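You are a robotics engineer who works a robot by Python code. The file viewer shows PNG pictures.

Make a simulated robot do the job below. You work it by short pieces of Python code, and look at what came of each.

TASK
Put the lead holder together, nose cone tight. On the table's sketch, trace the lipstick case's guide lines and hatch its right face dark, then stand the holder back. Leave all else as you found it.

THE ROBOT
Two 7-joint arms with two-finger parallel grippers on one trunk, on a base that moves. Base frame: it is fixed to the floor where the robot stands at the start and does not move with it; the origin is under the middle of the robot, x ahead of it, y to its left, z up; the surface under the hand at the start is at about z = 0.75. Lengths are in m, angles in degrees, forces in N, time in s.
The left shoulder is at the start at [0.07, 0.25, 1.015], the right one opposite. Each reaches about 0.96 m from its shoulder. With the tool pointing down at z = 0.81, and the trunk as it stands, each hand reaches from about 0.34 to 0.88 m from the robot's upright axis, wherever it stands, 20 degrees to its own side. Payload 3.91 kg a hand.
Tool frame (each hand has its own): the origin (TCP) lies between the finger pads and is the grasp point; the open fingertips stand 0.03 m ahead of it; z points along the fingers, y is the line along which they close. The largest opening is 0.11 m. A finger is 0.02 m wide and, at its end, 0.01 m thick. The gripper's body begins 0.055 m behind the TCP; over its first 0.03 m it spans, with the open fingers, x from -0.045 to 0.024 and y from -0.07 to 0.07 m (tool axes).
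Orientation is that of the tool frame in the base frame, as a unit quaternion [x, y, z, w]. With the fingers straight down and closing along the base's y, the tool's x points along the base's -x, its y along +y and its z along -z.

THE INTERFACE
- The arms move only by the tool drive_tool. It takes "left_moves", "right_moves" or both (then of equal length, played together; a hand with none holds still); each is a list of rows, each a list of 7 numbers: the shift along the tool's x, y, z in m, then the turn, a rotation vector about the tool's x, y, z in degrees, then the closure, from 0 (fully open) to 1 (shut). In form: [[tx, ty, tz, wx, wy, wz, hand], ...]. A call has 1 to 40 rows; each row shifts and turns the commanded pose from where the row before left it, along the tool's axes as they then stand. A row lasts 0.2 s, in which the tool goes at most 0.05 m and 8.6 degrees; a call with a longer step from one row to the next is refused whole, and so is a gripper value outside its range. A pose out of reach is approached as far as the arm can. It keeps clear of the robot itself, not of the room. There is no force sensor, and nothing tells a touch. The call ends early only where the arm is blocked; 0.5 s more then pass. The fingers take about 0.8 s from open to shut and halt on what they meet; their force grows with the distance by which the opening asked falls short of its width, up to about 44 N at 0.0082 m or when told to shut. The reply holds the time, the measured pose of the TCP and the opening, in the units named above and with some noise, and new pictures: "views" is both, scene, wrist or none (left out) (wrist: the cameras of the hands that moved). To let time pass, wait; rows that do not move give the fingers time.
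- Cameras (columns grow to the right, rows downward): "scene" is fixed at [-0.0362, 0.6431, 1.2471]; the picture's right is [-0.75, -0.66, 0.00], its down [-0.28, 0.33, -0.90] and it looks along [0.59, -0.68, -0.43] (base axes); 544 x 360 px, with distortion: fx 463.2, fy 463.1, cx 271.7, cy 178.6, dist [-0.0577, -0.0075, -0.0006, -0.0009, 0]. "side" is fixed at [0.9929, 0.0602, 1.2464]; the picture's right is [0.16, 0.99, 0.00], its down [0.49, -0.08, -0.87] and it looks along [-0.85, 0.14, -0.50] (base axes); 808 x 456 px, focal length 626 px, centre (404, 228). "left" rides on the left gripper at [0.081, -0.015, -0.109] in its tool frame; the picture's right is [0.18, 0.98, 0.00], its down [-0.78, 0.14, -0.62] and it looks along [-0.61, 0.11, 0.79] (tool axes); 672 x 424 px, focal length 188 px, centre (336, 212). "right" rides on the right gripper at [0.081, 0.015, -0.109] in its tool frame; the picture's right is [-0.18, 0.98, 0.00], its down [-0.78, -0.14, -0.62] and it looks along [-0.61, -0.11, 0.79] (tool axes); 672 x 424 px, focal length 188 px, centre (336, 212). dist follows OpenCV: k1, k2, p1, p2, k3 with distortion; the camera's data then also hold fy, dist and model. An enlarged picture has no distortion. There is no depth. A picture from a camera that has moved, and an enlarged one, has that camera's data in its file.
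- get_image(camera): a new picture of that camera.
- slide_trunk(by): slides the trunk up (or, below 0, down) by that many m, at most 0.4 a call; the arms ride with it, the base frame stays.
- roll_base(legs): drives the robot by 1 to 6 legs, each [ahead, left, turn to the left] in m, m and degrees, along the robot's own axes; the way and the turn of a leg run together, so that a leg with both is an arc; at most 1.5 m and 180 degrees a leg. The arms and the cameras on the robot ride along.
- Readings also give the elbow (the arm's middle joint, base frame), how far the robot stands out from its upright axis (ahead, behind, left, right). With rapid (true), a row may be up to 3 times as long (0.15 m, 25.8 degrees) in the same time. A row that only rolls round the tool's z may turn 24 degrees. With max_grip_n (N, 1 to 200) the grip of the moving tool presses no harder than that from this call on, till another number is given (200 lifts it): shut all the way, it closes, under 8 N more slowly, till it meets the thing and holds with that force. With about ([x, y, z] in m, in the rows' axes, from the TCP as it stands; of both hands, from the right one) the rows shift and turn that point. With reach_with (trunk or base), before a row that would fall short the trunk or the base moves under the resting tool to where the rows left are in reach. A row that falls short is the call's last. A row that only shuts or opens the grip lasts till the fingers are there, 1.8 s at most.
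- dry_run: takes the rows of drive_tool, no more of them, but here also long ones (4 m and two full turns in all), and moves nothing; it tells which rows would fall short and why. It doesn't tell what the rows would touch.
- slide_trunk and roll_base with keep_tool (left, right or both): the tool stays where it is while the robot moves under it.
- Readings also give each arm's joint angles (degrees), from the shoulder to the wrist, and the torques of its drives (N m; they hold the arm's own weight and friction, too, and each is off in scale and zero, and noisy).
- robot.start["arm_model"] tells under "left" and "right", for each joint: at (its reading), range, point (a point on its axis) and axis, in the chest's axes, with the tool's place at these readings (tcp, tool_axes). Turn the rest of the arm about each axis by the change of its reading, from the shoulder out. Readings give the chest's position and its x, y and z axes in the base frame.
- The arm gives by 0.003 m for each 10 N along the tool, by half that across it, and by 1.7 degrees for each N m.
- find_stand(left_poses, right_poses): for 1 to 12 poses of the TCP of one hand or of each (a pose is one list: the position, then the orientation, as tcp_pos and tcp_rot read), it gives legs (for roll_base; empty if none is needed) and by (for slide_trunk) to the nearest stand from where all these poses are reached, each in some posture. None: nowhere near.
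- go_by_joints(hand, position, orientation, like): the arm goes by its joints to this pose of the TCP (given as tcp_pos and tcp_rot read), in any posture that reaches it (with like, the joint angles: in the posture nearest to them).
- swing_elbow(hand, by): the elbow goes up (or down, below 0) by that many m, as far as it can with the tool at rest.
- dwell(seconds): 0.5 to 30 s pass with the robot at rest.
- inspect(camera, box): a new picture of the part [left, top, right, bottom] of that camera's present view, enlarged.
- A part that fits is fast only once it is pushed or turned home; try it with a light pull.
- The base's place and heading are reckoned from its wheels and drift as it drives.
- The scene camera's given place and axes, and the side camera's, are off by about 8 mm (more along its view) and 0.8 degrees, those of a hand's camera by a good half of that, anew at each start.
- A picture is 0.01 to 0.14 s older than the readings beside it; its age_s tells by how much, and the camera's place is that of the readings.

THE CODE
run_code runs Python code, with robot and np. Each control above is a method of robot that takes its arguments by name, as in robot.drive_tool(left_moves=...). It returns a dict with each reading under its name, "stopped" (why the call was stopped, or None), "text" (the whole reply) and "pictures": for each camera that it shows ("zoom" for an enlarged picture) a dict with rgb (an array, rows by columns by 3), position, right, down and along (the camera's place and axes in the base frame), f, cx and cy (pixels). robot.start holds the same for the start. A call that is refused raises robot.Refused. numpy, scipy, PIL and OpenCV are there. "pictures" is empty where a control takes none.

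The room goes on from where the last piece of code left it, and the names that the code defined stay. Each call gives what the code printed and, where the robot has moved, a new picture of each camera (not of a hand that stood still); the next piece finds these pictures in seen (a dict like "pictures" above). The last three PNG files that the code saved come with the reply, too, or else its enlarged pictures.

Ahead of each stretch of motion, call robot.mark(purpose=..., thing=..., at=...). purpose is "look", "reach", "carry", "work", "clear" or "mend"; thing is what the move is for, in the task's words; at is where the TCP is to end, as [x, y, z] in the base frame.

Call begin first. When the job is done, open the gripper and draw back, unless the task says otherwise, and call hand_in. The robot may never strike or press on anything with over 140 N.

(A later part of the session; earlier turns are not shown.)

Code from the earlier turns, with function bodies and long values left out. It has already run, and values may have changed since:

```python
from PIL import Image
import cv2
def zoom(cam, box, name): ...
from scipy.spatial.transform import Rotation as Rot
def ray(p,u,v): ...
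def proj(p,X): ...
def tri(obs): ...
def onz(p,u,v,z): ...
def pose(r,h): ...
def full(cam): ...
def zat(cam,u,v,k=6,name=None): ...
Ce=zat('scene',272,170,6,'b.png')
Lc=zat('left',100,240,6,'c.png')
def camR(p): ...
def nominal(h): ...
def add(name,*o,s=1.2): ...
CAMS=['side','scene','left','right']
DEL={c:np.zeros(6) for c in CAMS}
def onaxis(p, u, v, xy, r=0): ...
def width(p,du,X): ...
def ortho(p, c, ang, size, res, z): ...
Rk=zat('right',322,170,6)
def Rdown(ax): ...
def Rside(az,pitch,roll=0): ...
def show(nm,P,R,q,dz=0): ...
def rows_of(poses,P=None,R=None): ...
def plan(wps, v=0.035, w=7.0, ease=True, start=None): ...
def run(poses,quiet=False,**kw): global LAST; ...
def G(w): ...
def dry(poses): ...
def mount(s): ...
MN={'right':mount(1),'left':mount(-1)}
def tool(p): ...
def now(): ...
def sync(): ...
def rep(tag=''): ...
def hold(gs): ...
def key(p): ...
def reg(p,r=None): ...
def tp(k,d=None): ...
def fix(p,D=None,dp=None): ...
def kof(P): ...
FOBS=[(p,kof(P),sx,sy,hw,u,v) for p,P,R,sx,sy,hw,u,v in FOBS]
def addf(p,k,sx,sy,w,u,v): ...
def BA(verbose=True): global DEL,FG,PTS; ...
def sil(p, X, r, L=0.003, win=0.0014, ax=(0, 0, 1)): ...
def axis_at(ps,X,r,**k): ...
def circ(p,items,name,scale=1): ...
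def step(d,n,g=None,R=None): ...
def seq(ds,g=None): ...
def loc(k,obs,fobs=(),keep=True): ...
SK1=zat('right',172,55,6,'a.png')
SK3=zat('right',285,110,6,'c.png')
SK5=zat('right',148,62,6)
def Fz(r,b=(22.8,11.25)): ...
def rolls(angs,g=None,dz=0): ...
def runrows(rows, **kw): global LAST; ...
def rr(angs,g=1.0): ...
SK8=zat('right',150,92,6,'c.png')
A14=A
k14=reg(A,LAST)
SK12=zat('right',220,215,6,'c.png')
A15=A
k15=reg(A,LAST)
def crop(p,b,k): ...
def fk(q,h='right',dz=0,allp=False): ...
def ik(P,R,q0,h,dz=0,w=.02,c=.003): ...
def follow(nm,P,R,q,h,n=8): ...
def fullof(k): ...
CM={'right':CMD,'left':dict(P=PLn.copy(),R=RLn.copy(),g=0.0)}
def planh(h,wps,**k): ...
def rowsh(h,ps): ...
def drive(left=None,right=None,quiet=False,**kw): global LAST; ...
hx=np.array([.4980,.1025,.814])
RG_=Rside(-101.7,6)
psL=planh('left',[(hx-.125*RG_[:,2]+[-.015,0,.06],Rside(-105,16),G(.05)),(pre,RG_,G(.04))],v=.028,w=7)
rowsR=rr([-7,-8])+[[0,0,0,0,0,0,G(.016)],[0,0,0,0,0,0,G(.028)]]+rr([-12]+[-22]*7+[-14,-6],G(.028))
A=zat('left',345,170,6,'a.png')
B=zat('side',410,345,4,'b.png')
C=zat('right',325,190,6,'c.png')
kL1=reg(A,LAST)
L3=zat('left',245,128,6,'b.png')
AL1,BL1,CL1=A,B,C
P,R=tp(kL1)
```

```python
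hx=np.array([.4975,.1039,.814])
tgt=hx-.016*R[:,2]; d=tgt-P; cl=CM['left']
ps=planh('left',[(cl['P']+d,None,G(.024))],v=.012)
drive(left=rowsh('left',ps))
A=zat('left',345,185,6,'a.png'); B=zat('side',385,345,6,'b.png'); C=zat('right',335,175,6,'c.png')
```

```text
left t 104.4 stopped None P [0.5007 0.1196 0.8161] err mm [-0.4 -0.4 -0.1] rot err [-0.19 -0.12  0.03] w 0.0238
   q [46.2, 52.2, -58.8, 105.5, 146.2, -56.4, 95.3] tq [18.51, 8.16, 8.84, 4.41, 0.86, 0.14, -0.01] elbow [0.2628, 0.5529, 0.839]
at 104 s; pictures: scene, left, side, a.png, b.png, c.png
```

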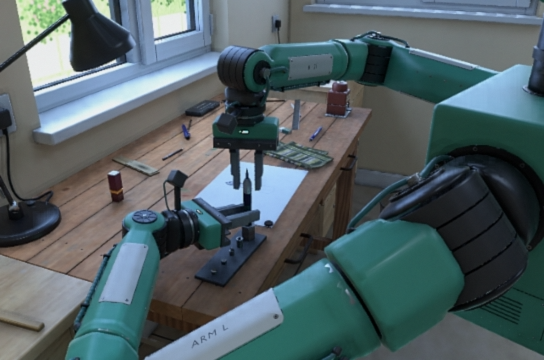

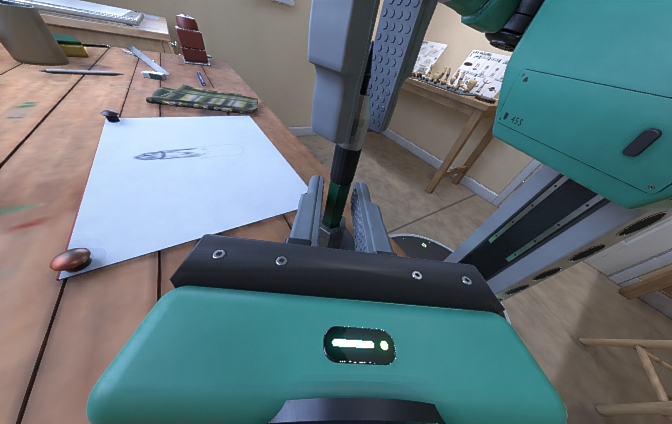

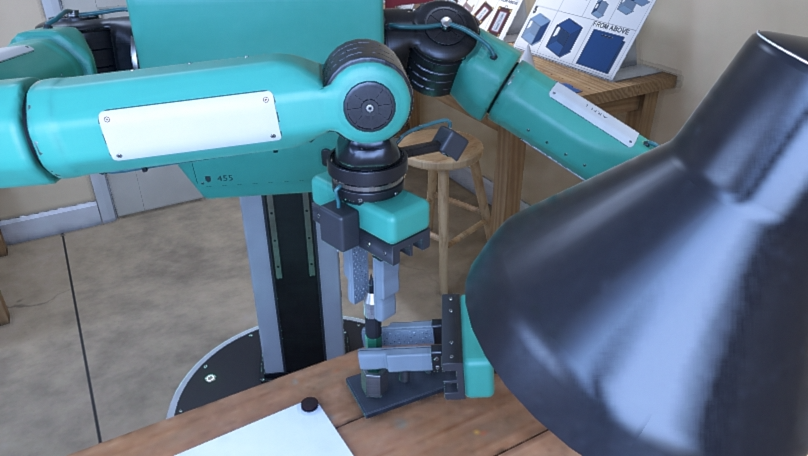

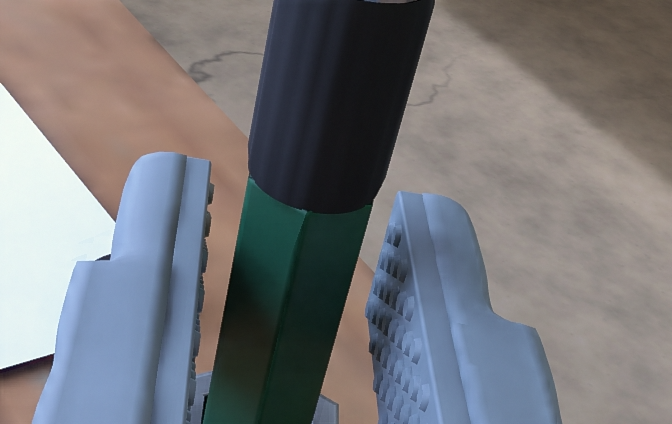

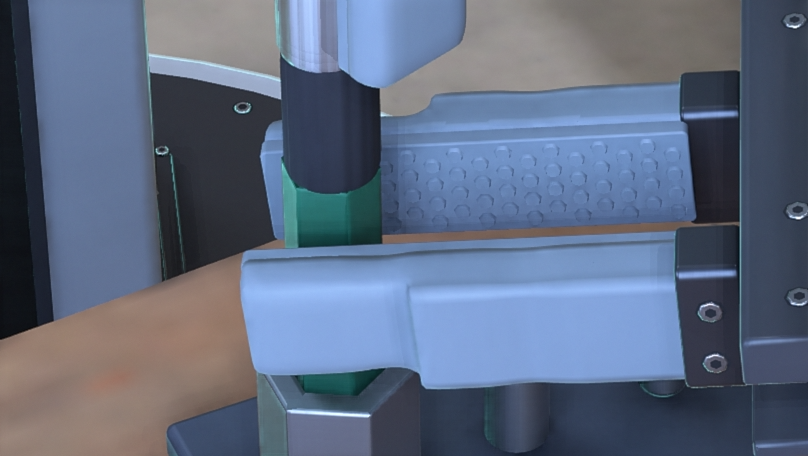

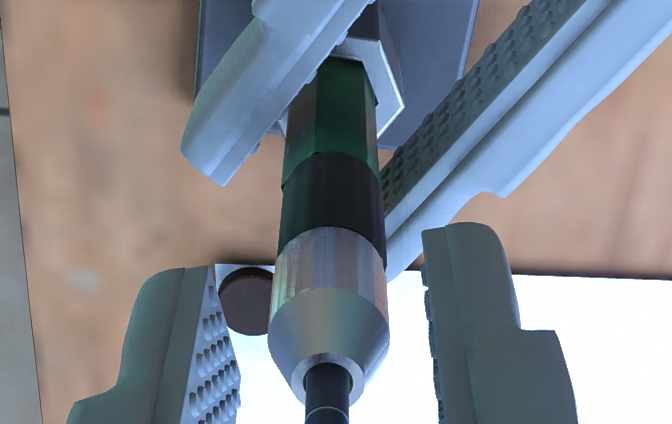

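```python
kL2=reg(A,LAST);P,R=tp(kL2);X=P+.016*R[:,2]+.008*R[:,0]
n,a,b=sil(A,X,.0076,win=.0015);print('offset along tool y mm',(a+b)/2*1000*np.sign(n@R[:,1]),(b-a)*1000)
e=float(np.clip((a+b)/2*np.sign(n@R[:,1]),-.001,.001))
drive(left=[[0,e,0,0,0,0,G(.020)],[0,0,0,0,0,0,G(.016)],[0,0,0,0,0,0,G(.012)],[0,0,0,0,0,0,1.0]],max_grip_n=200)
A=zat('left',345,185,6,'a.png'); B=zat('side',385,320,6,'b.png'); C=zat('right',325,190,6,'c.png')
```

```text
offset along tool y mm -0.6900000000004038 15.499999999999368
left t 105.7 stopped None P [0.5022 0.1183 0.8169] err mm [ 0.4 -1.6  0.7] rot err [-0.08 -0.12 -0.09] w 0.0138
   q [46.4, 52.1, -58.8, 105.3, 146.1, -56.5, 95.4] tq [17.77, 7.94, 9.1, 4.46, 0.82, 0.22, 0.04] elbow [0.2639, 0.5532, 0.8366]
at 106 s; pictures: scene, left, side, a.png, b.png, c.png
```

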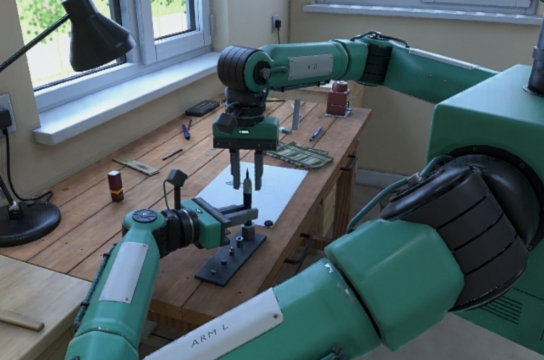

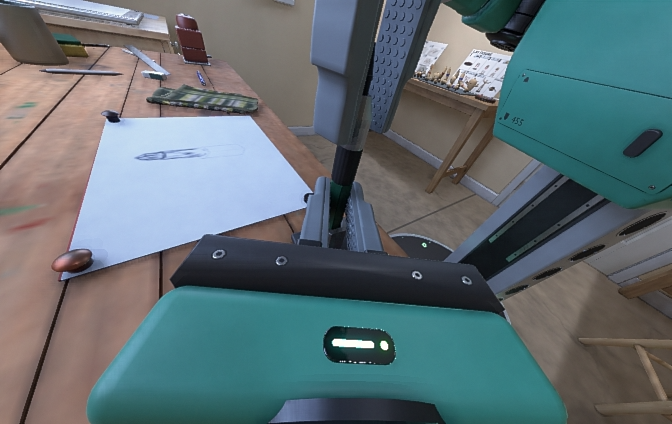

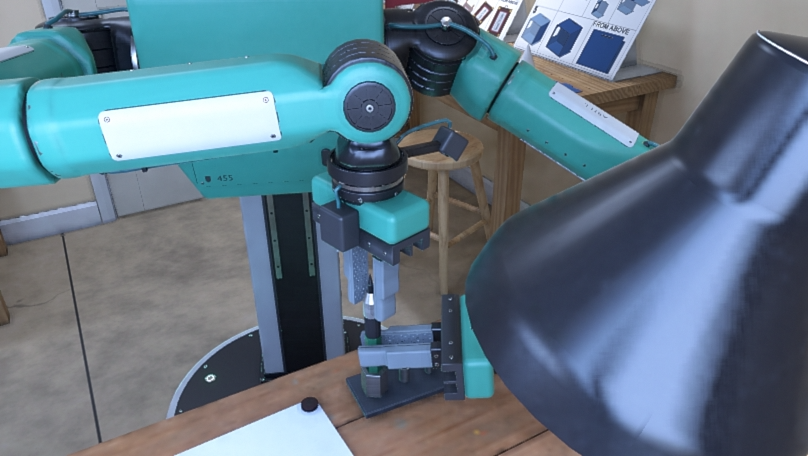

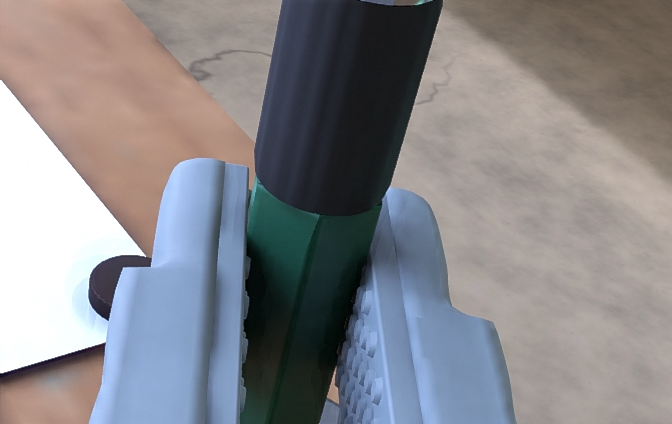

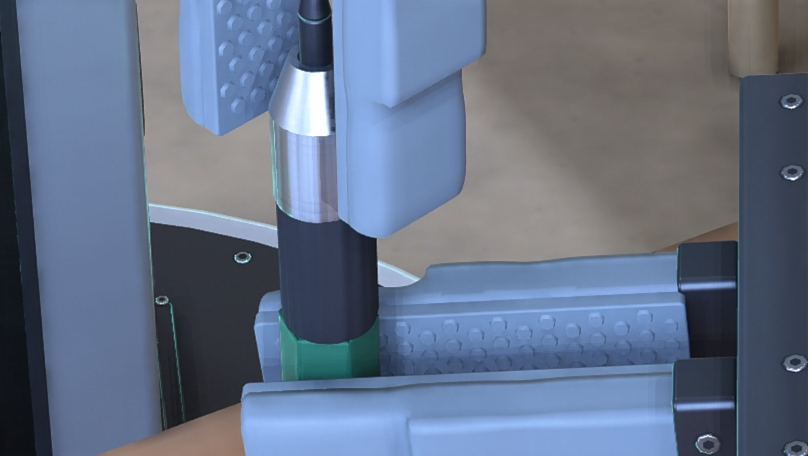

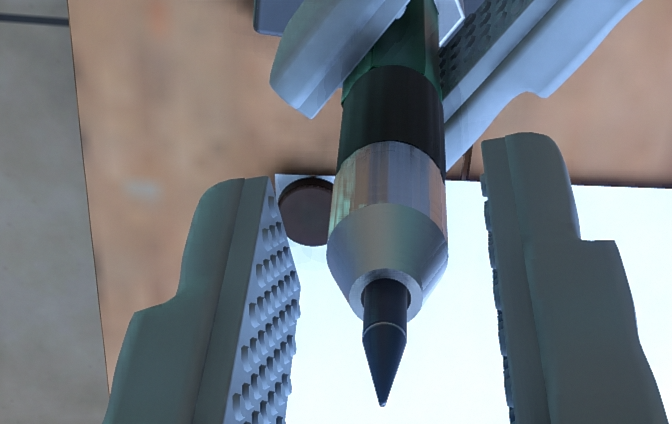

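```python
robot.mark(purpose='work',thing='nose cone',at=[.4975,.1025,.897])
drive(right=[[0,.0002,0,0,0,0,G(.022)],[0,0,0,0,0,0,G(.016)],[0,0,0,0,0,0,1.0]]+rr([6,10,9]))
IM=[zat('right',325,175,6)];print(LAST['left_joint torques'])
for i in range(3):
    if LAST['right_joint torques'][6]>.05: break
    drive(right=rr([8,10,7]));IM.append(zat('right',325,175,6));print(LAST['left_joint torques'])
Image.fromarray(np.hstack([crop(p,(310,60,460,424),2.2) for p in IM])).save('a.png')
B=zat('side',385,320,6,'b.png')
```

```text
right t 108.0 stopped None P [0.4977 0.1018 0.8966] err mm [ 0.8 -0.8 -1.2] rot err [-0.16 -0.01  1.11] w 0.0148
   q [96.9, 5.3, -86.0, 93.8, -83.0, 94.2, -12.6] tq [22.31, 2.66, 10.29, 2.28, -0.37, -0.6, 0.06] elbow [0.469, -0.2671, 1.0579]
[18.65, 8.19, 9.12, 5.07, 0.94, 0.48, 0.06]
at 108 s; pictures: scene, right, side, a.png, b.png
```

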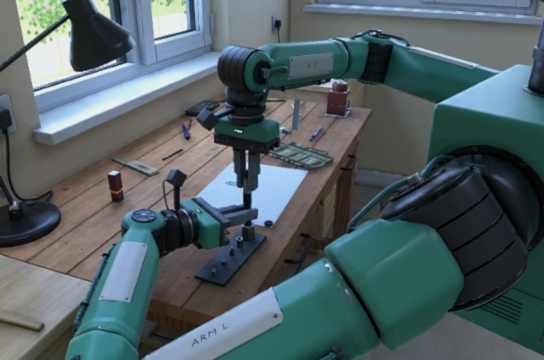

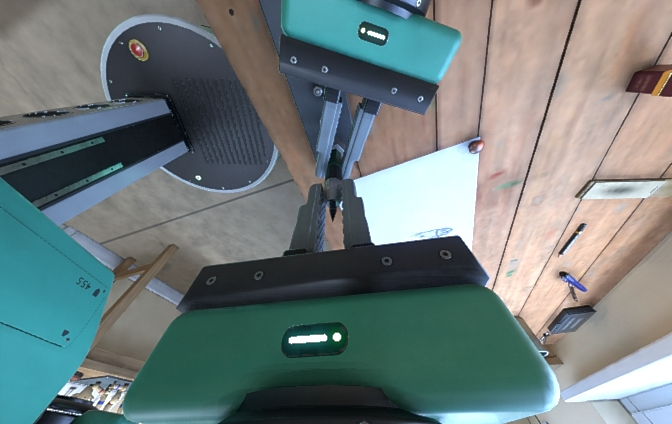

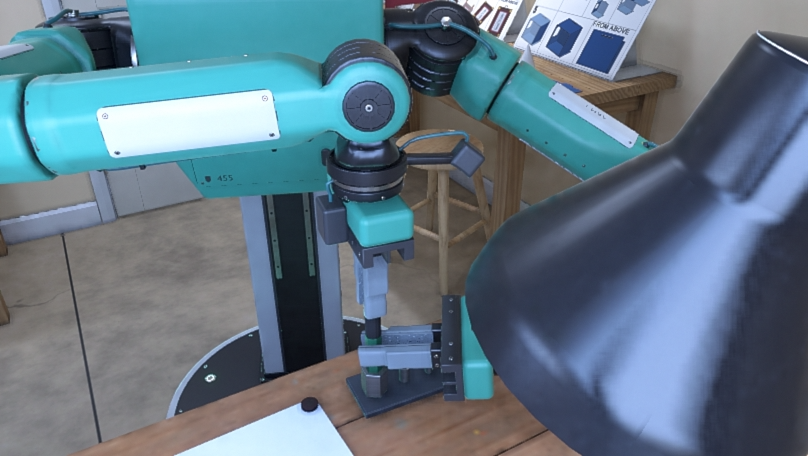

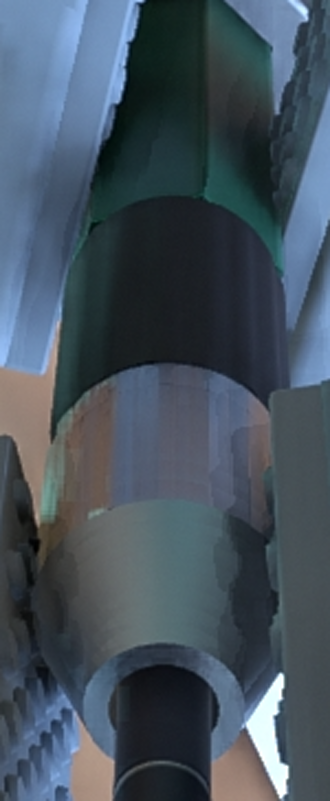

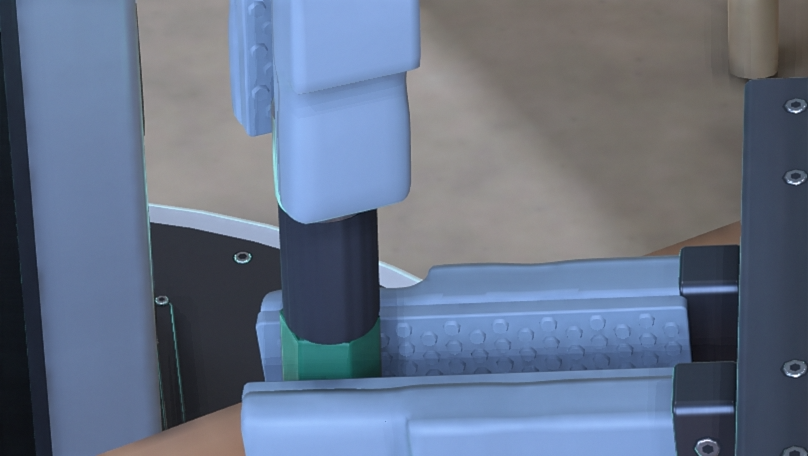

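```python
drive(right=rr([5,5]));IM.append(zat('right',325,175,6));print(LAST['left_joint torques'],LAST['left_gripper_width'])
Image.fromarray(np.hstack([crop(p,(310,130,460,400),4) for p in IM])).save('a.png')
B=zat('side',385,320,6,'b.png')
```

```text
right t 108.8 stopped None P [0.4973 0.1018 0.8967] err mm [ 0.4 -0.8 -1.1] rot err [-0.08 -0.08  0.88] w 0.0148
   q [97.2, 5.4, -86.3, 93.9, -82.8, 93.8, -2.4] tq [23.19, 3.48, 11.37, 2.27, -0.57, -0.8, 0.1] elbow [0.4664, -0.2691, 1.0631]
[18.86, 8.45, 8.96, 4.8, 0.84, 0.51, 0.1] 0.0138
at 109 s; pictures: scene, right, side, a.png, b.png
```

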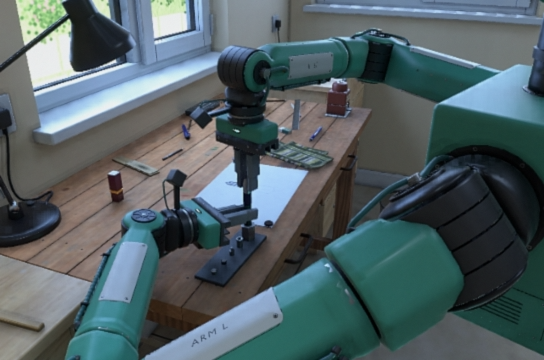

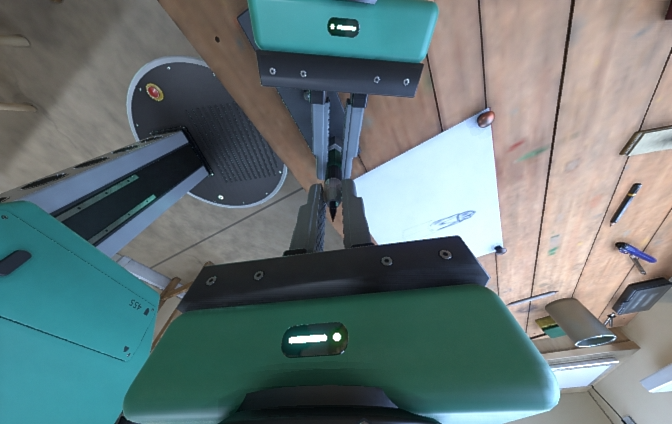

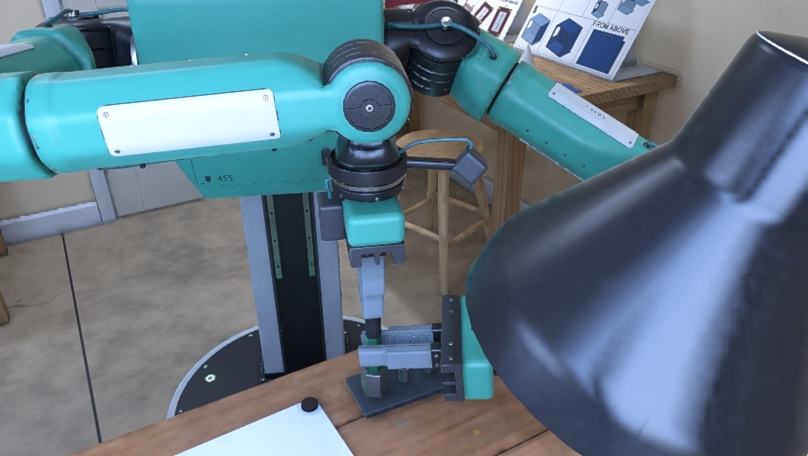

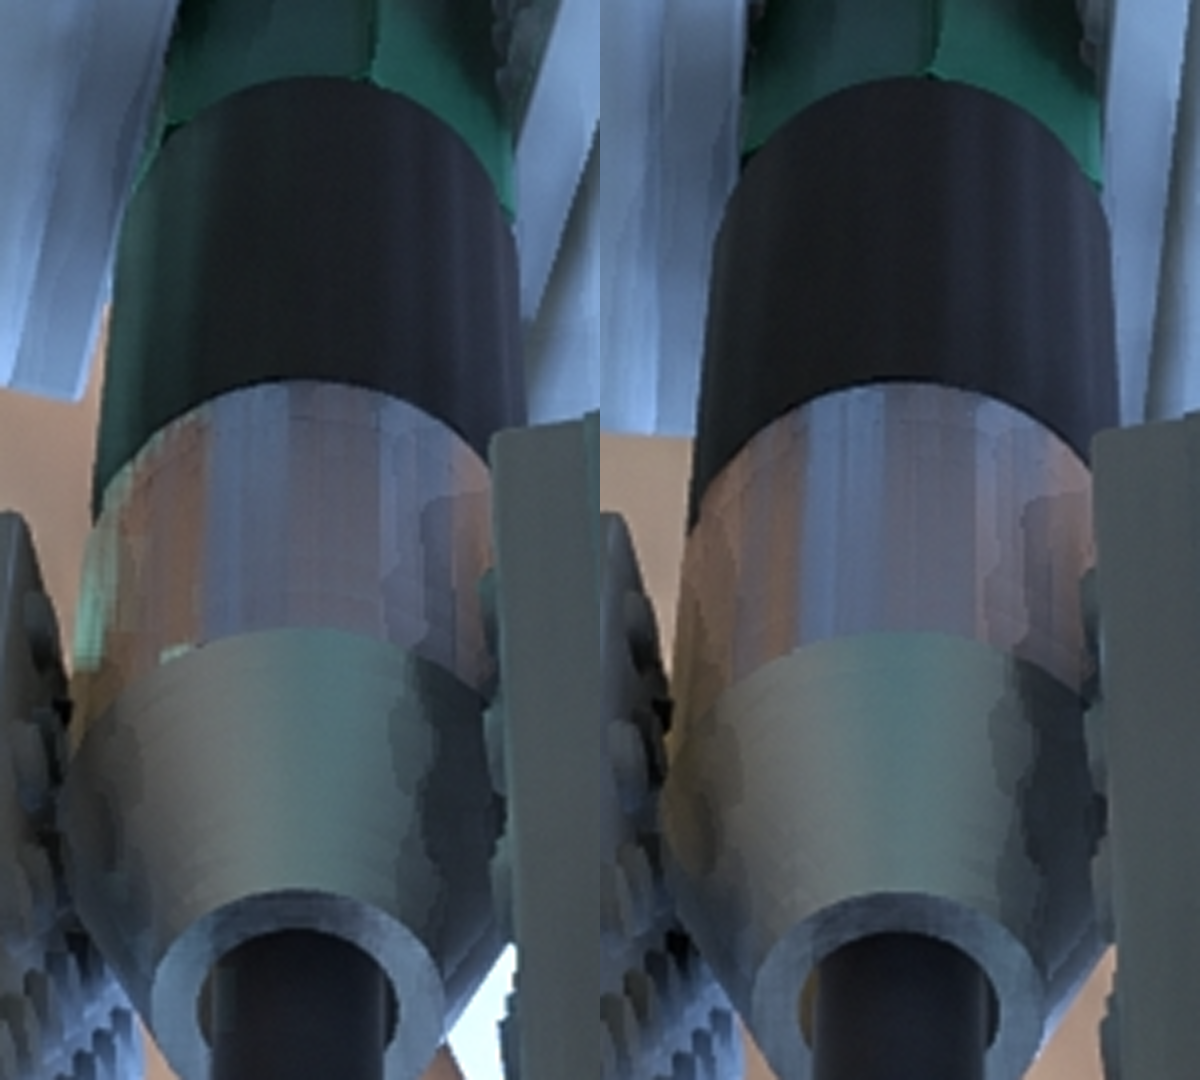

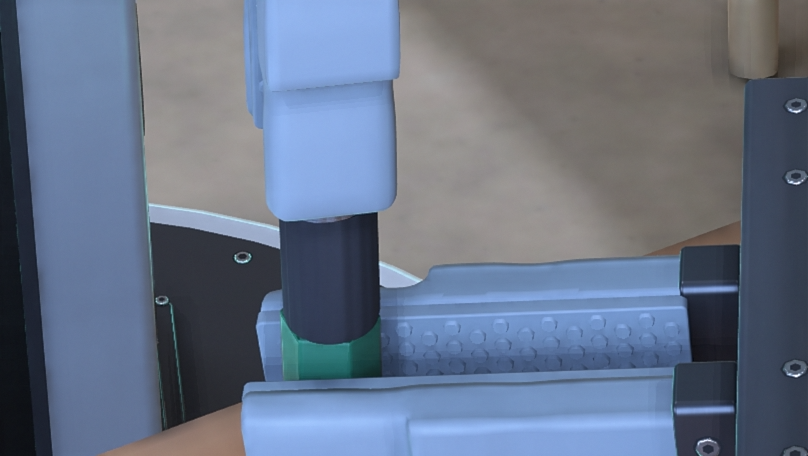

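```python
cr=CM['right']
def camof(P,R,h):
    t,Rm=MN[h];Rc=R@Rm;return dict(position=P+R@t,right=Rc[:,0],down=Rc[:,1],along=Rc[:,2],f=187.5,cx=336,cy=212)
sk=np.array([[.6007,-.091,.752],[.72,-.044,.752],[.655,-.05,.752]])
for P_,yaw in (((.50,-.25,.92),0),((.50,-.25,.92),20),((.52,-.25,.92),-20),((.55,-.25,.92),-30),((.55,-.25,.92),-45)):
    c=camof(np.array(P_),Rdown(yaw),'right');print(P_,yaw,c['position'].round(3),proj(c,sk).round(0).tolist())
for P_,yaw in (((.62,-.27,.92),150),((.62,-.27,.92),165),((.62,-.27,.92),180)):
    c=camof(np.array(P_),Rdown(yaw),'right');print(P_,yaw,c['position'].round(3),proj(c,sk).round(0).tolist())
```

```text
(0.5, -0.25, 0.92) 0 [ 0.581 -0.265  1.029] [[191.0, 77.0], [49.0, -82.0], [122.0, 23.0]]
(0.5, -0.25, 0.92) 20 [ 0.581 -0.236  1.029] [[199.0, 10.0], [62.0, -290.0], [128.0, -96.0]]
(0.52, -0.25, 0.92) -20 [ 0.591 -0.291  1.029] [[215.0, 145.0], [105.0, 79.0], [162.0, 126.0]]
(0.55, -0.25, 0.92) -30 [ 0.613 -0.303  1.029] [[242.0, 178.0], [151.0, 141.0], [198.0, 170.0]]
(0.55, -0.25, 0.92) -45 [ 0.597 -0.317  1.029] [[261.0, 198.0], [182.0, 183.0], [223.0, 199.0]]
(0.62, -0.27, 0.92) 150 [ 0.557 -0.217  1.029] [[460.0, 4.0], [533.0, 78.0], [517.0, 25.0]]
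(0.62, -0.27, 0.92) 165 [ 0.546 -0.235  1.029] [[473.0, 52.0], [511.0, 134.0], [510.0, 86.0]]
(0.62, -0.27, 0.92) 180 [ 0.539 -0.255  1.029] [[472.0, 97.0], [484.0, 175.0], [493.0, 135.0]]
at 109 s; pictures: none, as the robot has not moved
```

```python
c=cr['P'].copy()
ps=[(c,cr['R'],G(.016)),(c,cr['R'],G(.030))]
ps+=planh('right',[(c+[0,0,.055],None,G(.036)),([.497,.04,.975],Rdown(75),G(.036)),([.495,-.12,.96],Rdown(30),None),([.49,-.25,.92],Rdown(-8),None)],v=.035,w=7.5,start=ps[-1])
print(len(ps),robot.dry_run(right_moves=rowsh('right',ps))['text'])
robot.mark(purpose='clear',thing='nose cone',at=[.49,-.25,.92])
drive(right=rowsh('right',ps))
A=zat('left',358,90,6,'a.png'); B=zat('side',385,300,6,'b.png'); C=zat('scene',248,195,6,'c.png')
```

```text
19 every row is in reach
right t 113.8 stopped None P [ 0.4938 -0.2514  0.9188] err mm [ 3.8 -1.4 -1.2] rot err [0.01 0.11 0.32] w 0.0359
   q [103.1, 55.9, -90.1, 118.1, -78.3, 95.9, 70.4] tq [17.88, -1.08, 10.7, 2.16, -0.18, -0.51, -0.26] elbow [0.3053, -0.569, 1.069]
at 114 s; pictures: scene, right, side, a.png, b.png, c.png
```

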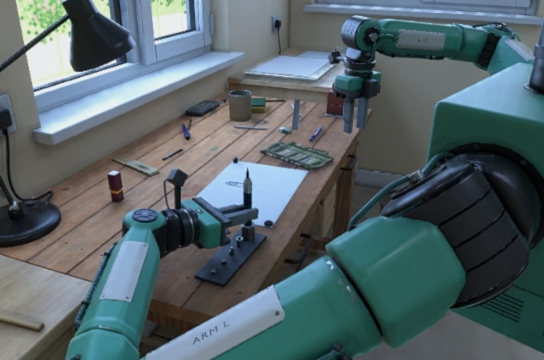

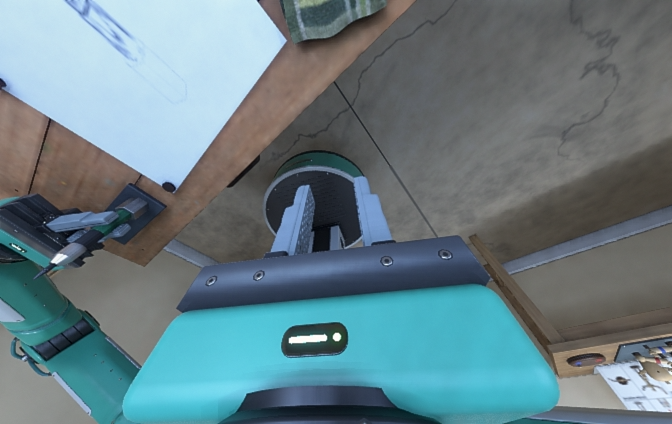

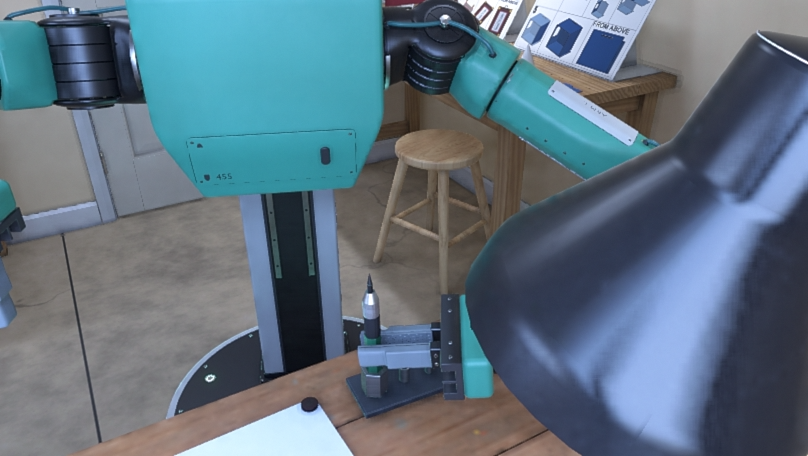

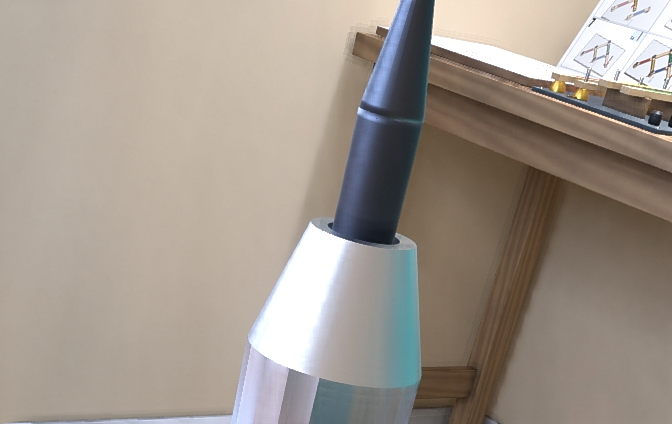

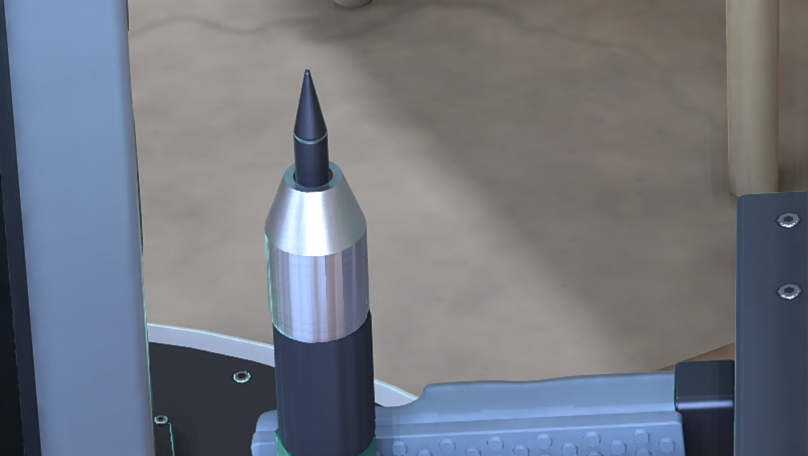

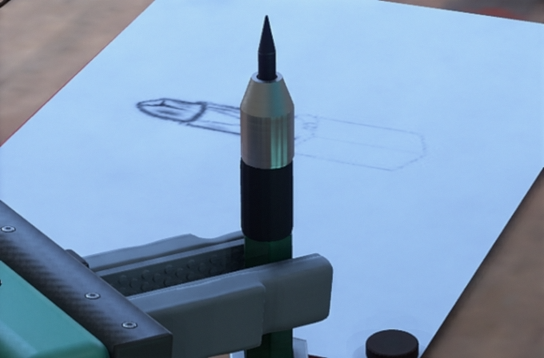

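```python
Bt,Ct=B,C
At=zat('left',372,50,6,'a.png'); kL3=reg(At,LAST)
Rt=zat('right',60,255,6,'b.png'); kR17=reg(Rt,LAST)
SK13=zat('right',158,72,6,'c.png'); RP1=zat('right',165,170,6); RP2=zat('right',270,45,6); Ap=zat('left',280,150,3)
```

```text
at 114 s; pictures: a.png, b.png, c.png
```

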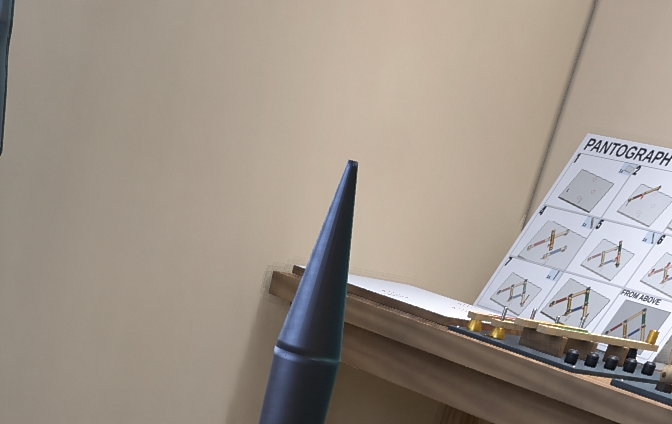

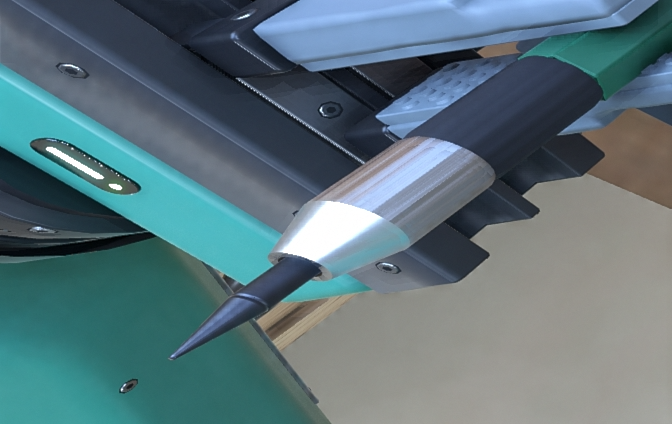

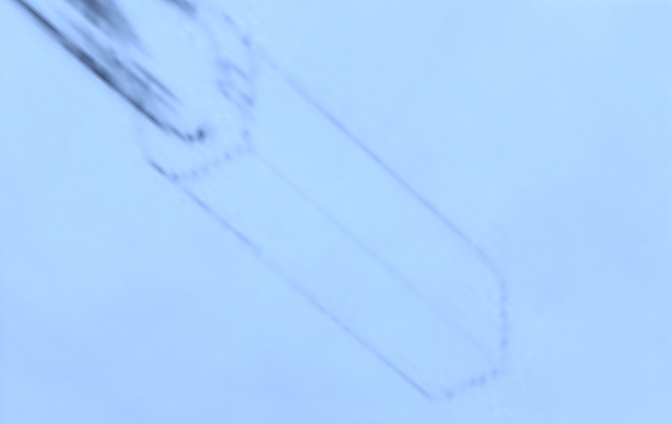

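```python
Image.fromarray(RP1['rgb']).save('a.png');Image.fromarray(RP2['rgb']).save('b.png');Ap=zat('left',225,140,6,'c.png')
```

```text
at 114 s; pictures: a.png, b.png, c.png
```

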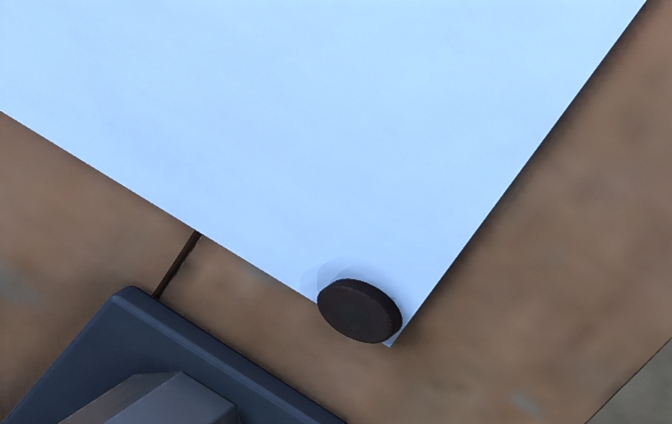

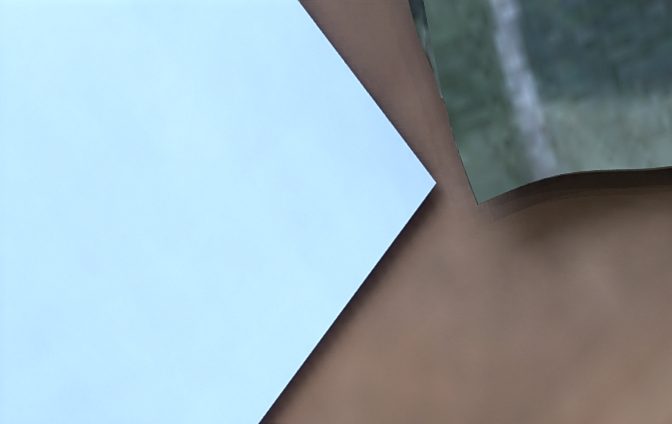

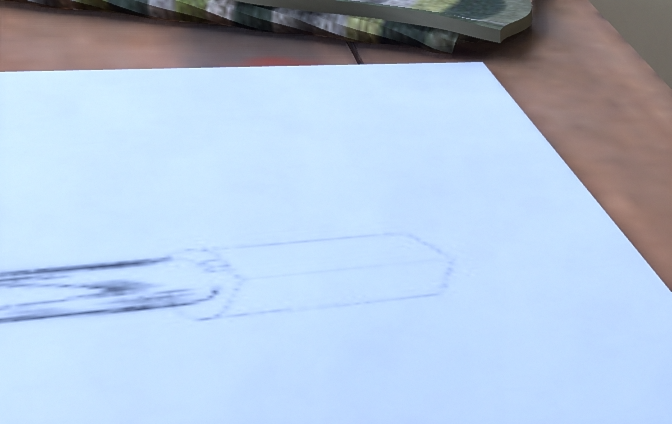

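```python
add('tipA',(Bt,307.5,69),(Ct,267,14.5),(At,353,160),(Rt,170,359.5))
add('pA',(RP1,391,347));add('pB',(RP2,436,183),(Ap,484,62))
add('vt',(SK13,249,147),(Ap,241,279),s=2.5);add('vb',(SK13,502,369),(Ap,454,260),s=2.5)
BA(False)
print({n:PTS[n] for n in ('pA','pB','vt','vb','tipA')})
P,R=tp(kL3);TIP=R.T@(PTS['tipA']-P);print('tip in tool',TIP); GRASP=(P.copy(),R.copy(),{k:np.copy(v) for k,v in CM['left'].items()})
ZP=.7519
cc=(.630,-.0785)
views=[Rk,Lc,Ce,SK1,SK5,SK8,SK12,SK13,Ap]
ims=[ortho(p,cc,23,(.05,.08),.0002,ZP) for p in views]
Image.fromarray(np.vstack([np.hstack(ims[:5]),np.hstack(ims[5:]+[ims[0]*0])])).save('a.png')
```

```text
pk1L side [-2.8826 -0.0418]
pk1R scene [-2.4473  0.0492]
peg1 right [-2.209  -0.0999]
pk1L right [ 2.8624 -0.0573]
peg3 right [4.576 2.533]
vt left [2.5801 0.896 ]
vt right [-3.2519  1.9024]
vb left [-2.7053 -1.7739]
vb right [5.8287 0.0056]
vb right [-7.0861  0.8724]
vt left [2.6523 0.4583]
finger side -1 -1 [-1.5239  2.1514]
finger scene 1 -1 [-0.7037  2.7465]
left [0.3768 0.3922 0.9633] [ 0.01  0.38 -0.43] [ 0.11  0.02 -0.02]
left [0.5012 0.1182 0.8174] [-0.55  0.12  0.2 ] [ 0.01 -0.01  0.01]
left [0.5101 0.1624 0.826 ] [-0.27  0.24 -0.16] [-0.02  0.01 -0.02]
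right [0.433  0.2235 0.7957] [-0.13  0.02 -0.07] [0.   0.02 0.01]
right [0.433  0.2239 0.7918] [-0.02  0.07  0.77] [0.   0.01 0.01]
right [0.451  0.1805 0.8005] [ 0.46 -0.1   0.07] [ 0.01 -0.02  0.02]
right [0.4961 0.1029 0.8981] [-0.18 -0.04  0.04] [-0.03  0.02 -0.01]
right [0.495  0.1018 0.9446] [ 0.08 -0.33 -0.44] [0.05 0.01 0.01]
right [0.4982 0.1012 0.8983] [0.   0.02 0.01] [ 0.   -0.01 -0.  ]
right [0.4976 0.102  0.9532] [ 0.14  0.21 -0.08] [ 0.05 -0.03  0.05]
right [0.4972 0.1022 0.8964] [ 0.07  0.27 -0.13] [ 0.05 -0.01  0.  ]
right [0.486  0.1357 0.831 ] [0.68 0.31 0.76] [-0.04 -0.   -0.  ]
right [0.4863 0.1673 0.8081] [ 0.13 -0.86 -0.12] [-0.01  0.01 -0.02]
right [0.4885 0.1641 0.8349] [ 0.09 -0.42 -0.55] [-0.03  0.02  0.02]
right [ 0.577  -0.0253  0.9924] [-0.71 -0.38  0.37] [-0.    0.04 -0.06]
right [ 0.493  -0.2518  0.9184] [0.12 0.01 0.12] [ 0.04 -0.03  0.02]
{'pA': array([0.4943, 0.0373, 0.7521]), 'pB': array([ 0.6098, -0.2359,  0.7525]), 'vt': array([ 0.644 , -0.0724,  0.7524]), 'vb': array([ 0.5999, -0.0902,  0.7524]), 'tipA': array([0.4975, 0.101 , 0.9076])}
tip in tool [ 0.0915 -0.0001  0.0079]
at 114 s; pictures: a.png
```

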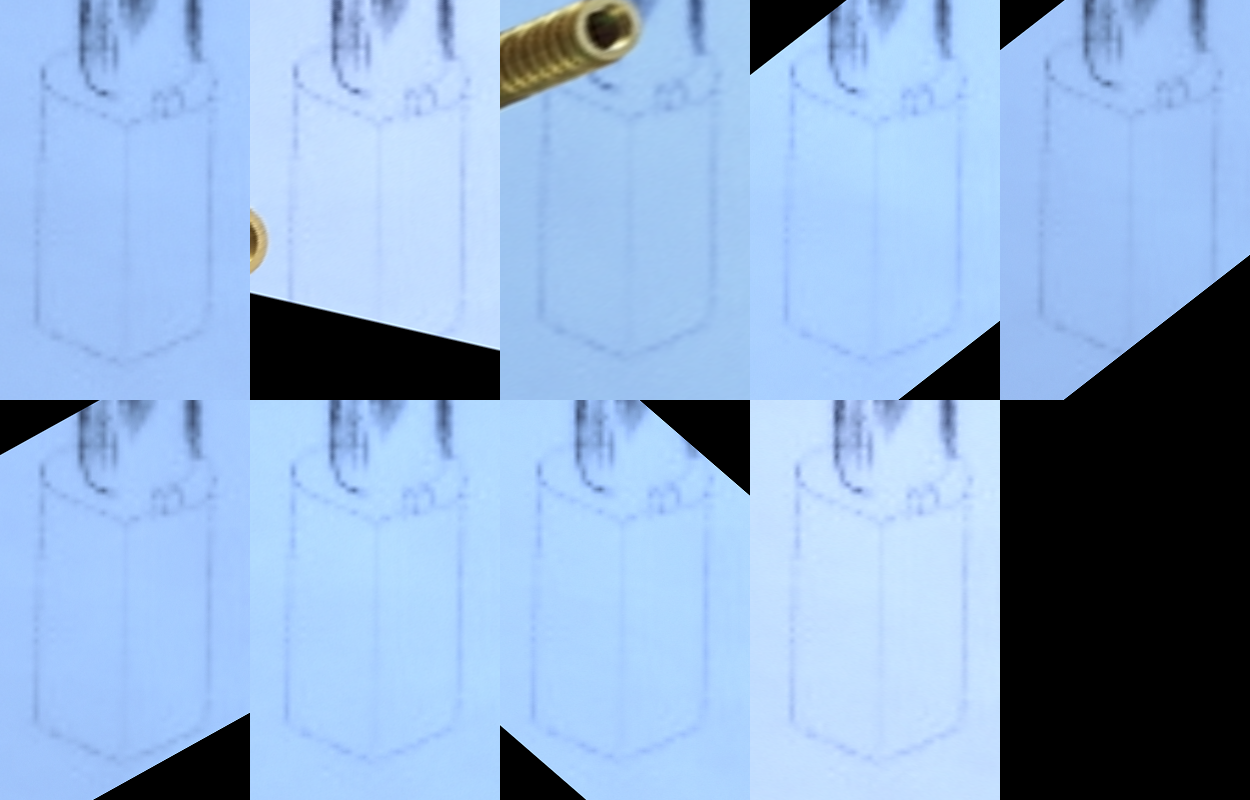

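```python
ZP=.7523;RES=.0001;SIZE=(.056,.084)
def dark(p,c=cc,size=SIZE,res=RES,z=None):
    o=ortho(p,c,23,size,res,ZP if z is None else z).astype(np.float32); g=o[...,:2].mean(-1); m=(g>15).astype(np.uint8); m=cv2.erode(m,np.ones((15,15),np.uint8))
    k=cv2.getStructuringElement(cv2.MORPH_ELLIPSE,(61,61)); bg=cv2.GaussianBlur(cv2.morphologyEx(cv2.GaussianBlur(g,(0,0),3),cv2.MORPH_CLOSE,k),(0,0),8)
    return np.where(m>0,1-g/np.maximum(bg,1),0).astype(np.float32),m
ref,mref=dark(Rk);acc=np.zeros_like(ref);w=np.zeros_like(ref)
for p in [Rk,SK1,SK8,SK12,SK13,Ap,L3]:
    d,m=dark(p);Wm=np.eye(2,3,dtype=np.float32)
    _,Wm=cv2.findTransformECC(np.clip(cv2.GaussianBlur(ref,(0,0),3),0,.15),np.clip(cv2.GaussianBlur(d,(0,0),3),0,.15),Wm,cv2.MOTION_AFFINE,(3,100,1e-5),m,1)
    print(p['cam'],(Wm@[280,420,1]-[280,420]).round(1),Wm[:,:2].ravel().round(3))
    f=cv2.INTER_LINEAR|cv2.WARP_INVERSE_MAP
    acc+=cv2.warpAffine(d,Wm,ref.shape[::-1],flags=f);w+=cv2.warpAffine(m.astype(np.float32),Wm,ref.shape[::-1],flags=f)
AVG=acc/np.maximum(w,1e-3)
im=cv2.cvtColor((255*(1-np.clip(AVG/.16,0,1))).astype(np.uint8),cv2.COLOR_GRAY2RGB)
Image.fromarray(im).resize((840,1260),Image.BICUBIC).save('a.png')
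```

```text
right [-0.  0.] [1. 0. 0. 1.]
right [-2.3 -4.1] [ 1.    -0.001 -0.003  1.001]
right [-3.3 -4.2] [ 1.001 -0.002 -0.003  1.   ]
right [-2.4 -4.7] [ 1.002 -0.002 -0.001  1.001]
right [-4.1 -6.6] [0.999 0.001 0.003 1.   ]
left [ 3.3 -6.8] [ 1.001  0.001 -0.002  1.002]
left [-1.3 -6.2] [ 1.001  0.003 -0.003  1.001]
at 114 s; pictures: a.png
```

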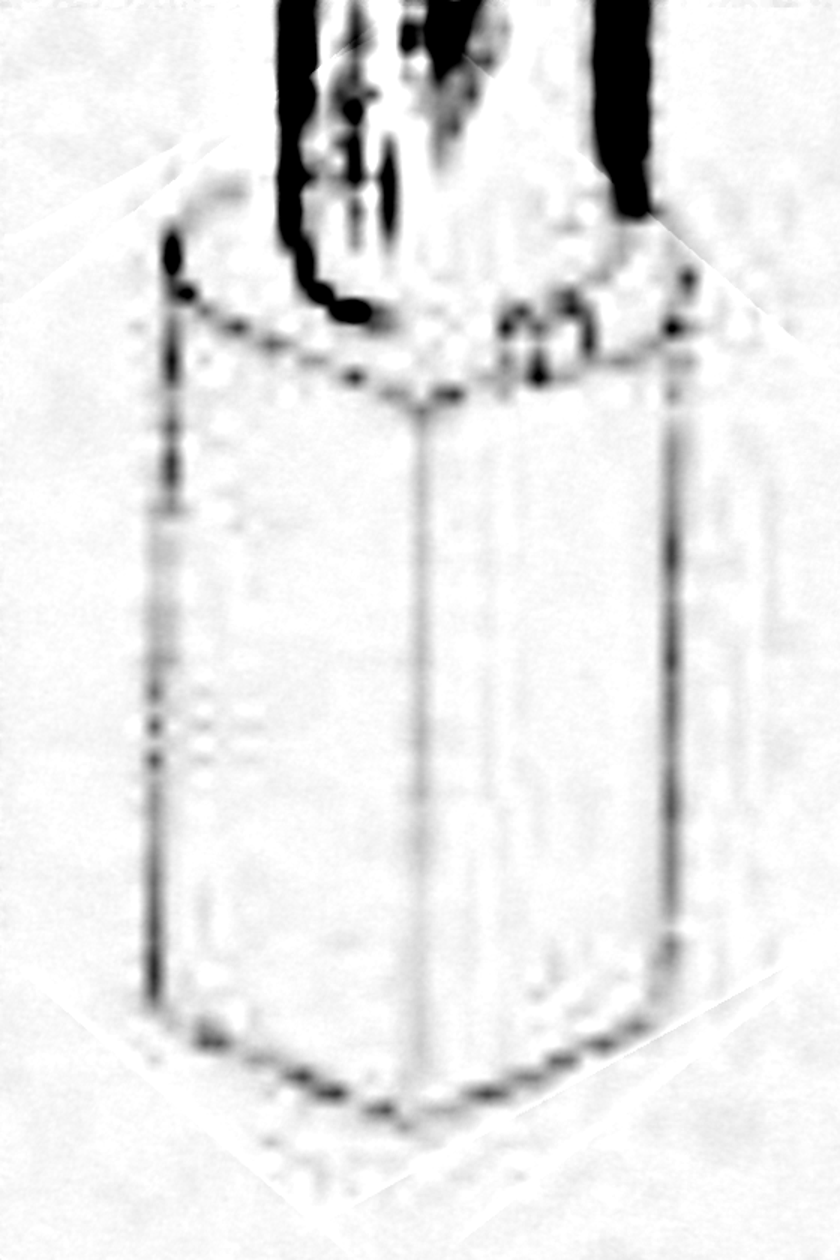

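```python
a_=np.radians(23);UP=np.array([np.cos(a_),np.sin(a_),0]);RT=np.array([np.sin(a_),-np.cos(a_),0])
C3=np.array([cc[0],cc[1],ZP])+.0004*UP-.0002*RT   # mean of the views' registration
def sk2w(u,v,h=0): return C3+u*RT/1000+v*UP/1000+[0,0,h/1000]
def w2sk(X): d=np.array(X)-C3; return np.array([d@RT,d@UP,d[2]])*1000
def px(*pts): return np.array([((x-420)/15,(630-y)/15) for x,y in pts])
cl=CM['left'];Pg,Rg=tp(kL3)
print('true-cmd',(Pg-cl['P'])*1000,np.degrees(Rot.from_matrix(Rg@cl['R'].T).as_rotvec()))
RD=Rside(-60,30,180)
hover=sk2w(0,15,22)-RD@TIP
c=cl['P'].copy()
ps=planh('left',[(c+[0,0,.045],None,None)],v=.012,ease=False)
ps=[(c+[0,0,.004],cl['R'],1.0)]+ps[0:]
ps+=planh('left',[(c+[.004,-.006,.075],Rside(-100,7,8),None),([.535,.07,.922],Rside(-91,13,55),None),([.59,-.005,.93],Rside(-77,21,115),None),(hover+[-.006,.012,.04],Rside(-63,29,170),None),(hover,RD,None)],v=.03,w=7.8,start=ps[-1])
q=np.array(LAST['left_joint angles'])
BUTT=np.array([-.0575,0,.0215])
for p,r_,g_ in ps[::2]+ps[-1:]:
    q,e=ik(p,r_,q,'left');pts=fk(q,'left',0,True)[2];print(p.round(3),q.round(0),round(e,1),'el',pts[3].round(2),'cam',(p+r_@MN['left'][0]).round(2),'tip',(p+r_@TIP).round(3),'butt',(p+r_@BUTT).round(3))
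print(len(ps),robot.dry_run(left_moves=rowsh('left',ps))['text'])
```

```text
true-cmd [-0.6488 -1.6854  1.2534] [ 0.1027 -0.0879 -0.1485]
[0.502 0.12  0.82 ] [ 46.  52. -58. 104. 146. -57.  96.] 0.0 el [0.27 0.55 0.84] cam [0.54 0.21 0.91] tip [0.498 0.103 0.91 ] butt [0.499 0.105 0.761]
[0.502 0.12  0.839] [ 47.  52. -57. 105. 146. -57.  98.] 0.0 el [0.27 0.55 0.84] cam [0.54 0.21 0.93] tip [0.498 0.103 0.929] butt [0.499 0.105 0.779]
[0.502 0.12  0.861] [ 49.  52. -56. 107. 146. -57. 101.] 0.0 el [0.27 0.56 0.85] cam [0.54 0.21 0.95] tip [0.498 0.103 0.951] butt [0.499 0.105 0.802]
[0.508 0.111 0.895] [ 51.  52. -53. 109. 142. -55.  98.] 0.0 el [0.28 0.55 0.86] cam [0.52 0.21 0.99] tip [0.487 0.095 0.983] butt [0.516 0.096 0.836]
[0.516 0.098 0.91 ] [ 53.  50. -52. 110. 135. -53.  91.] 0.0 el [0.29 0.55 0.86] cam [0.51 0.19 1.01] tip [0.473 0.081 0.989] butt [0.54  0.083 0.855]
[0.525 0.084 0.918] [ 54.  48. -51. 110. 129. -51.  83.] 0.0 el [0.3  0.54 0.85] cam [0.49 0.18 1.01] tip [0.464 0.066 0.984] butt [0.562 0.069 0.871]
[0.536 0.068 0.922] [ 54.  45. -50. 111. 122. -49.  74.] 0.0 el [0.31 0.52 0.85] cam [0.48 0.16 1.  ] tip [0.46 0.05 0.97] butt [0.584 0.054 0.886]
[0.548 0.051 0.926] [ 57.  43. -52. 110. 114. -49.  67.] 0.0 el [0.33 0.51 0.86] cam [0.47 0.14 0.99] tip [0.462 0.032 0.951] butt [0.603 0.038 0.902]
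[0.562 0.032 0.928] [ 59.  40. -53. 109. 106. -48.  59.] 0.0 el [0.35 0.5  0.86] cam [0.47 0.12 0.98] tip [0.472 0.015 0.93 ] butt [0.621 0.018 0.918]
[0.577 0.012 0.93 ] [ 62.  37. -55. 108.  98. -46.  52.] 0.0 el [0.36 0.48 0.87] cam [0.48 0.1  0.96] tip [ 0.489 -0.003  0.908] butt [ 0.637 -0.003  0.934]
[ 0.594 -0.01   0.93 ] [ 64.  34. -58. 107.  91. -45.  44.] 0.0 el [0.38 0.46 0.87] cam [0.49 0.08 0.95] tip [ 0.514 -0.021  0.886] butt [ 0.65  -0.028  0.947]
[ 0.615 -0.037  0.926] [ 68.  30. -61. 103.  84. -46.  35.] 0.0 el [0.4  0.44 0.88] cam [0.52 0.06 0.93] tip [ 0.546 -0.037  0.865] butt [ 0.665 -0.06   0.953]
[ 0.638 -0.065  0.916] [ 70.  26. -65.  99.  77. -46.  27.] 0.0 el [0.42 0.41 0.9 ] cam [0.54 0.03 0.91] tip [ 0.585 -0.054  0.842] butt [ 0.68  -0.095  0.95 ]
[ 0.655 -0.09   0.901] [ 72.  22. -69.  95.  69. -44.  19.] 0.0 el [0.43 0.39 0.9 ] cam [0.57 0.01 0.89] tip [ 0.621 -0.067  0.819] butt [ 0.687 -0.126  0.94 ]
[ 0.663 -0.104  0.866] [ 72.  20. -73.  93.  62. -41.  14.] 0.0 el [0.43 0.37 0.9 ] cam [0.58 0.   0.85] tip [ 0.641 -0.072  0.782] butt [ 0.688 -0.144  0.905]
[ 0.664 -0.106  0.857] [ 71.  20. -74.  93.  61. -41.  13.] 0.0 el [0.43 0.37 0.89] cam [0.58 0.   0.84] tip [ 0.644 -0.072  0.774] butt [ 0.687 -0.147  0.897]
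30 every row is in reach
at 114 s; pictures: scene, side
```

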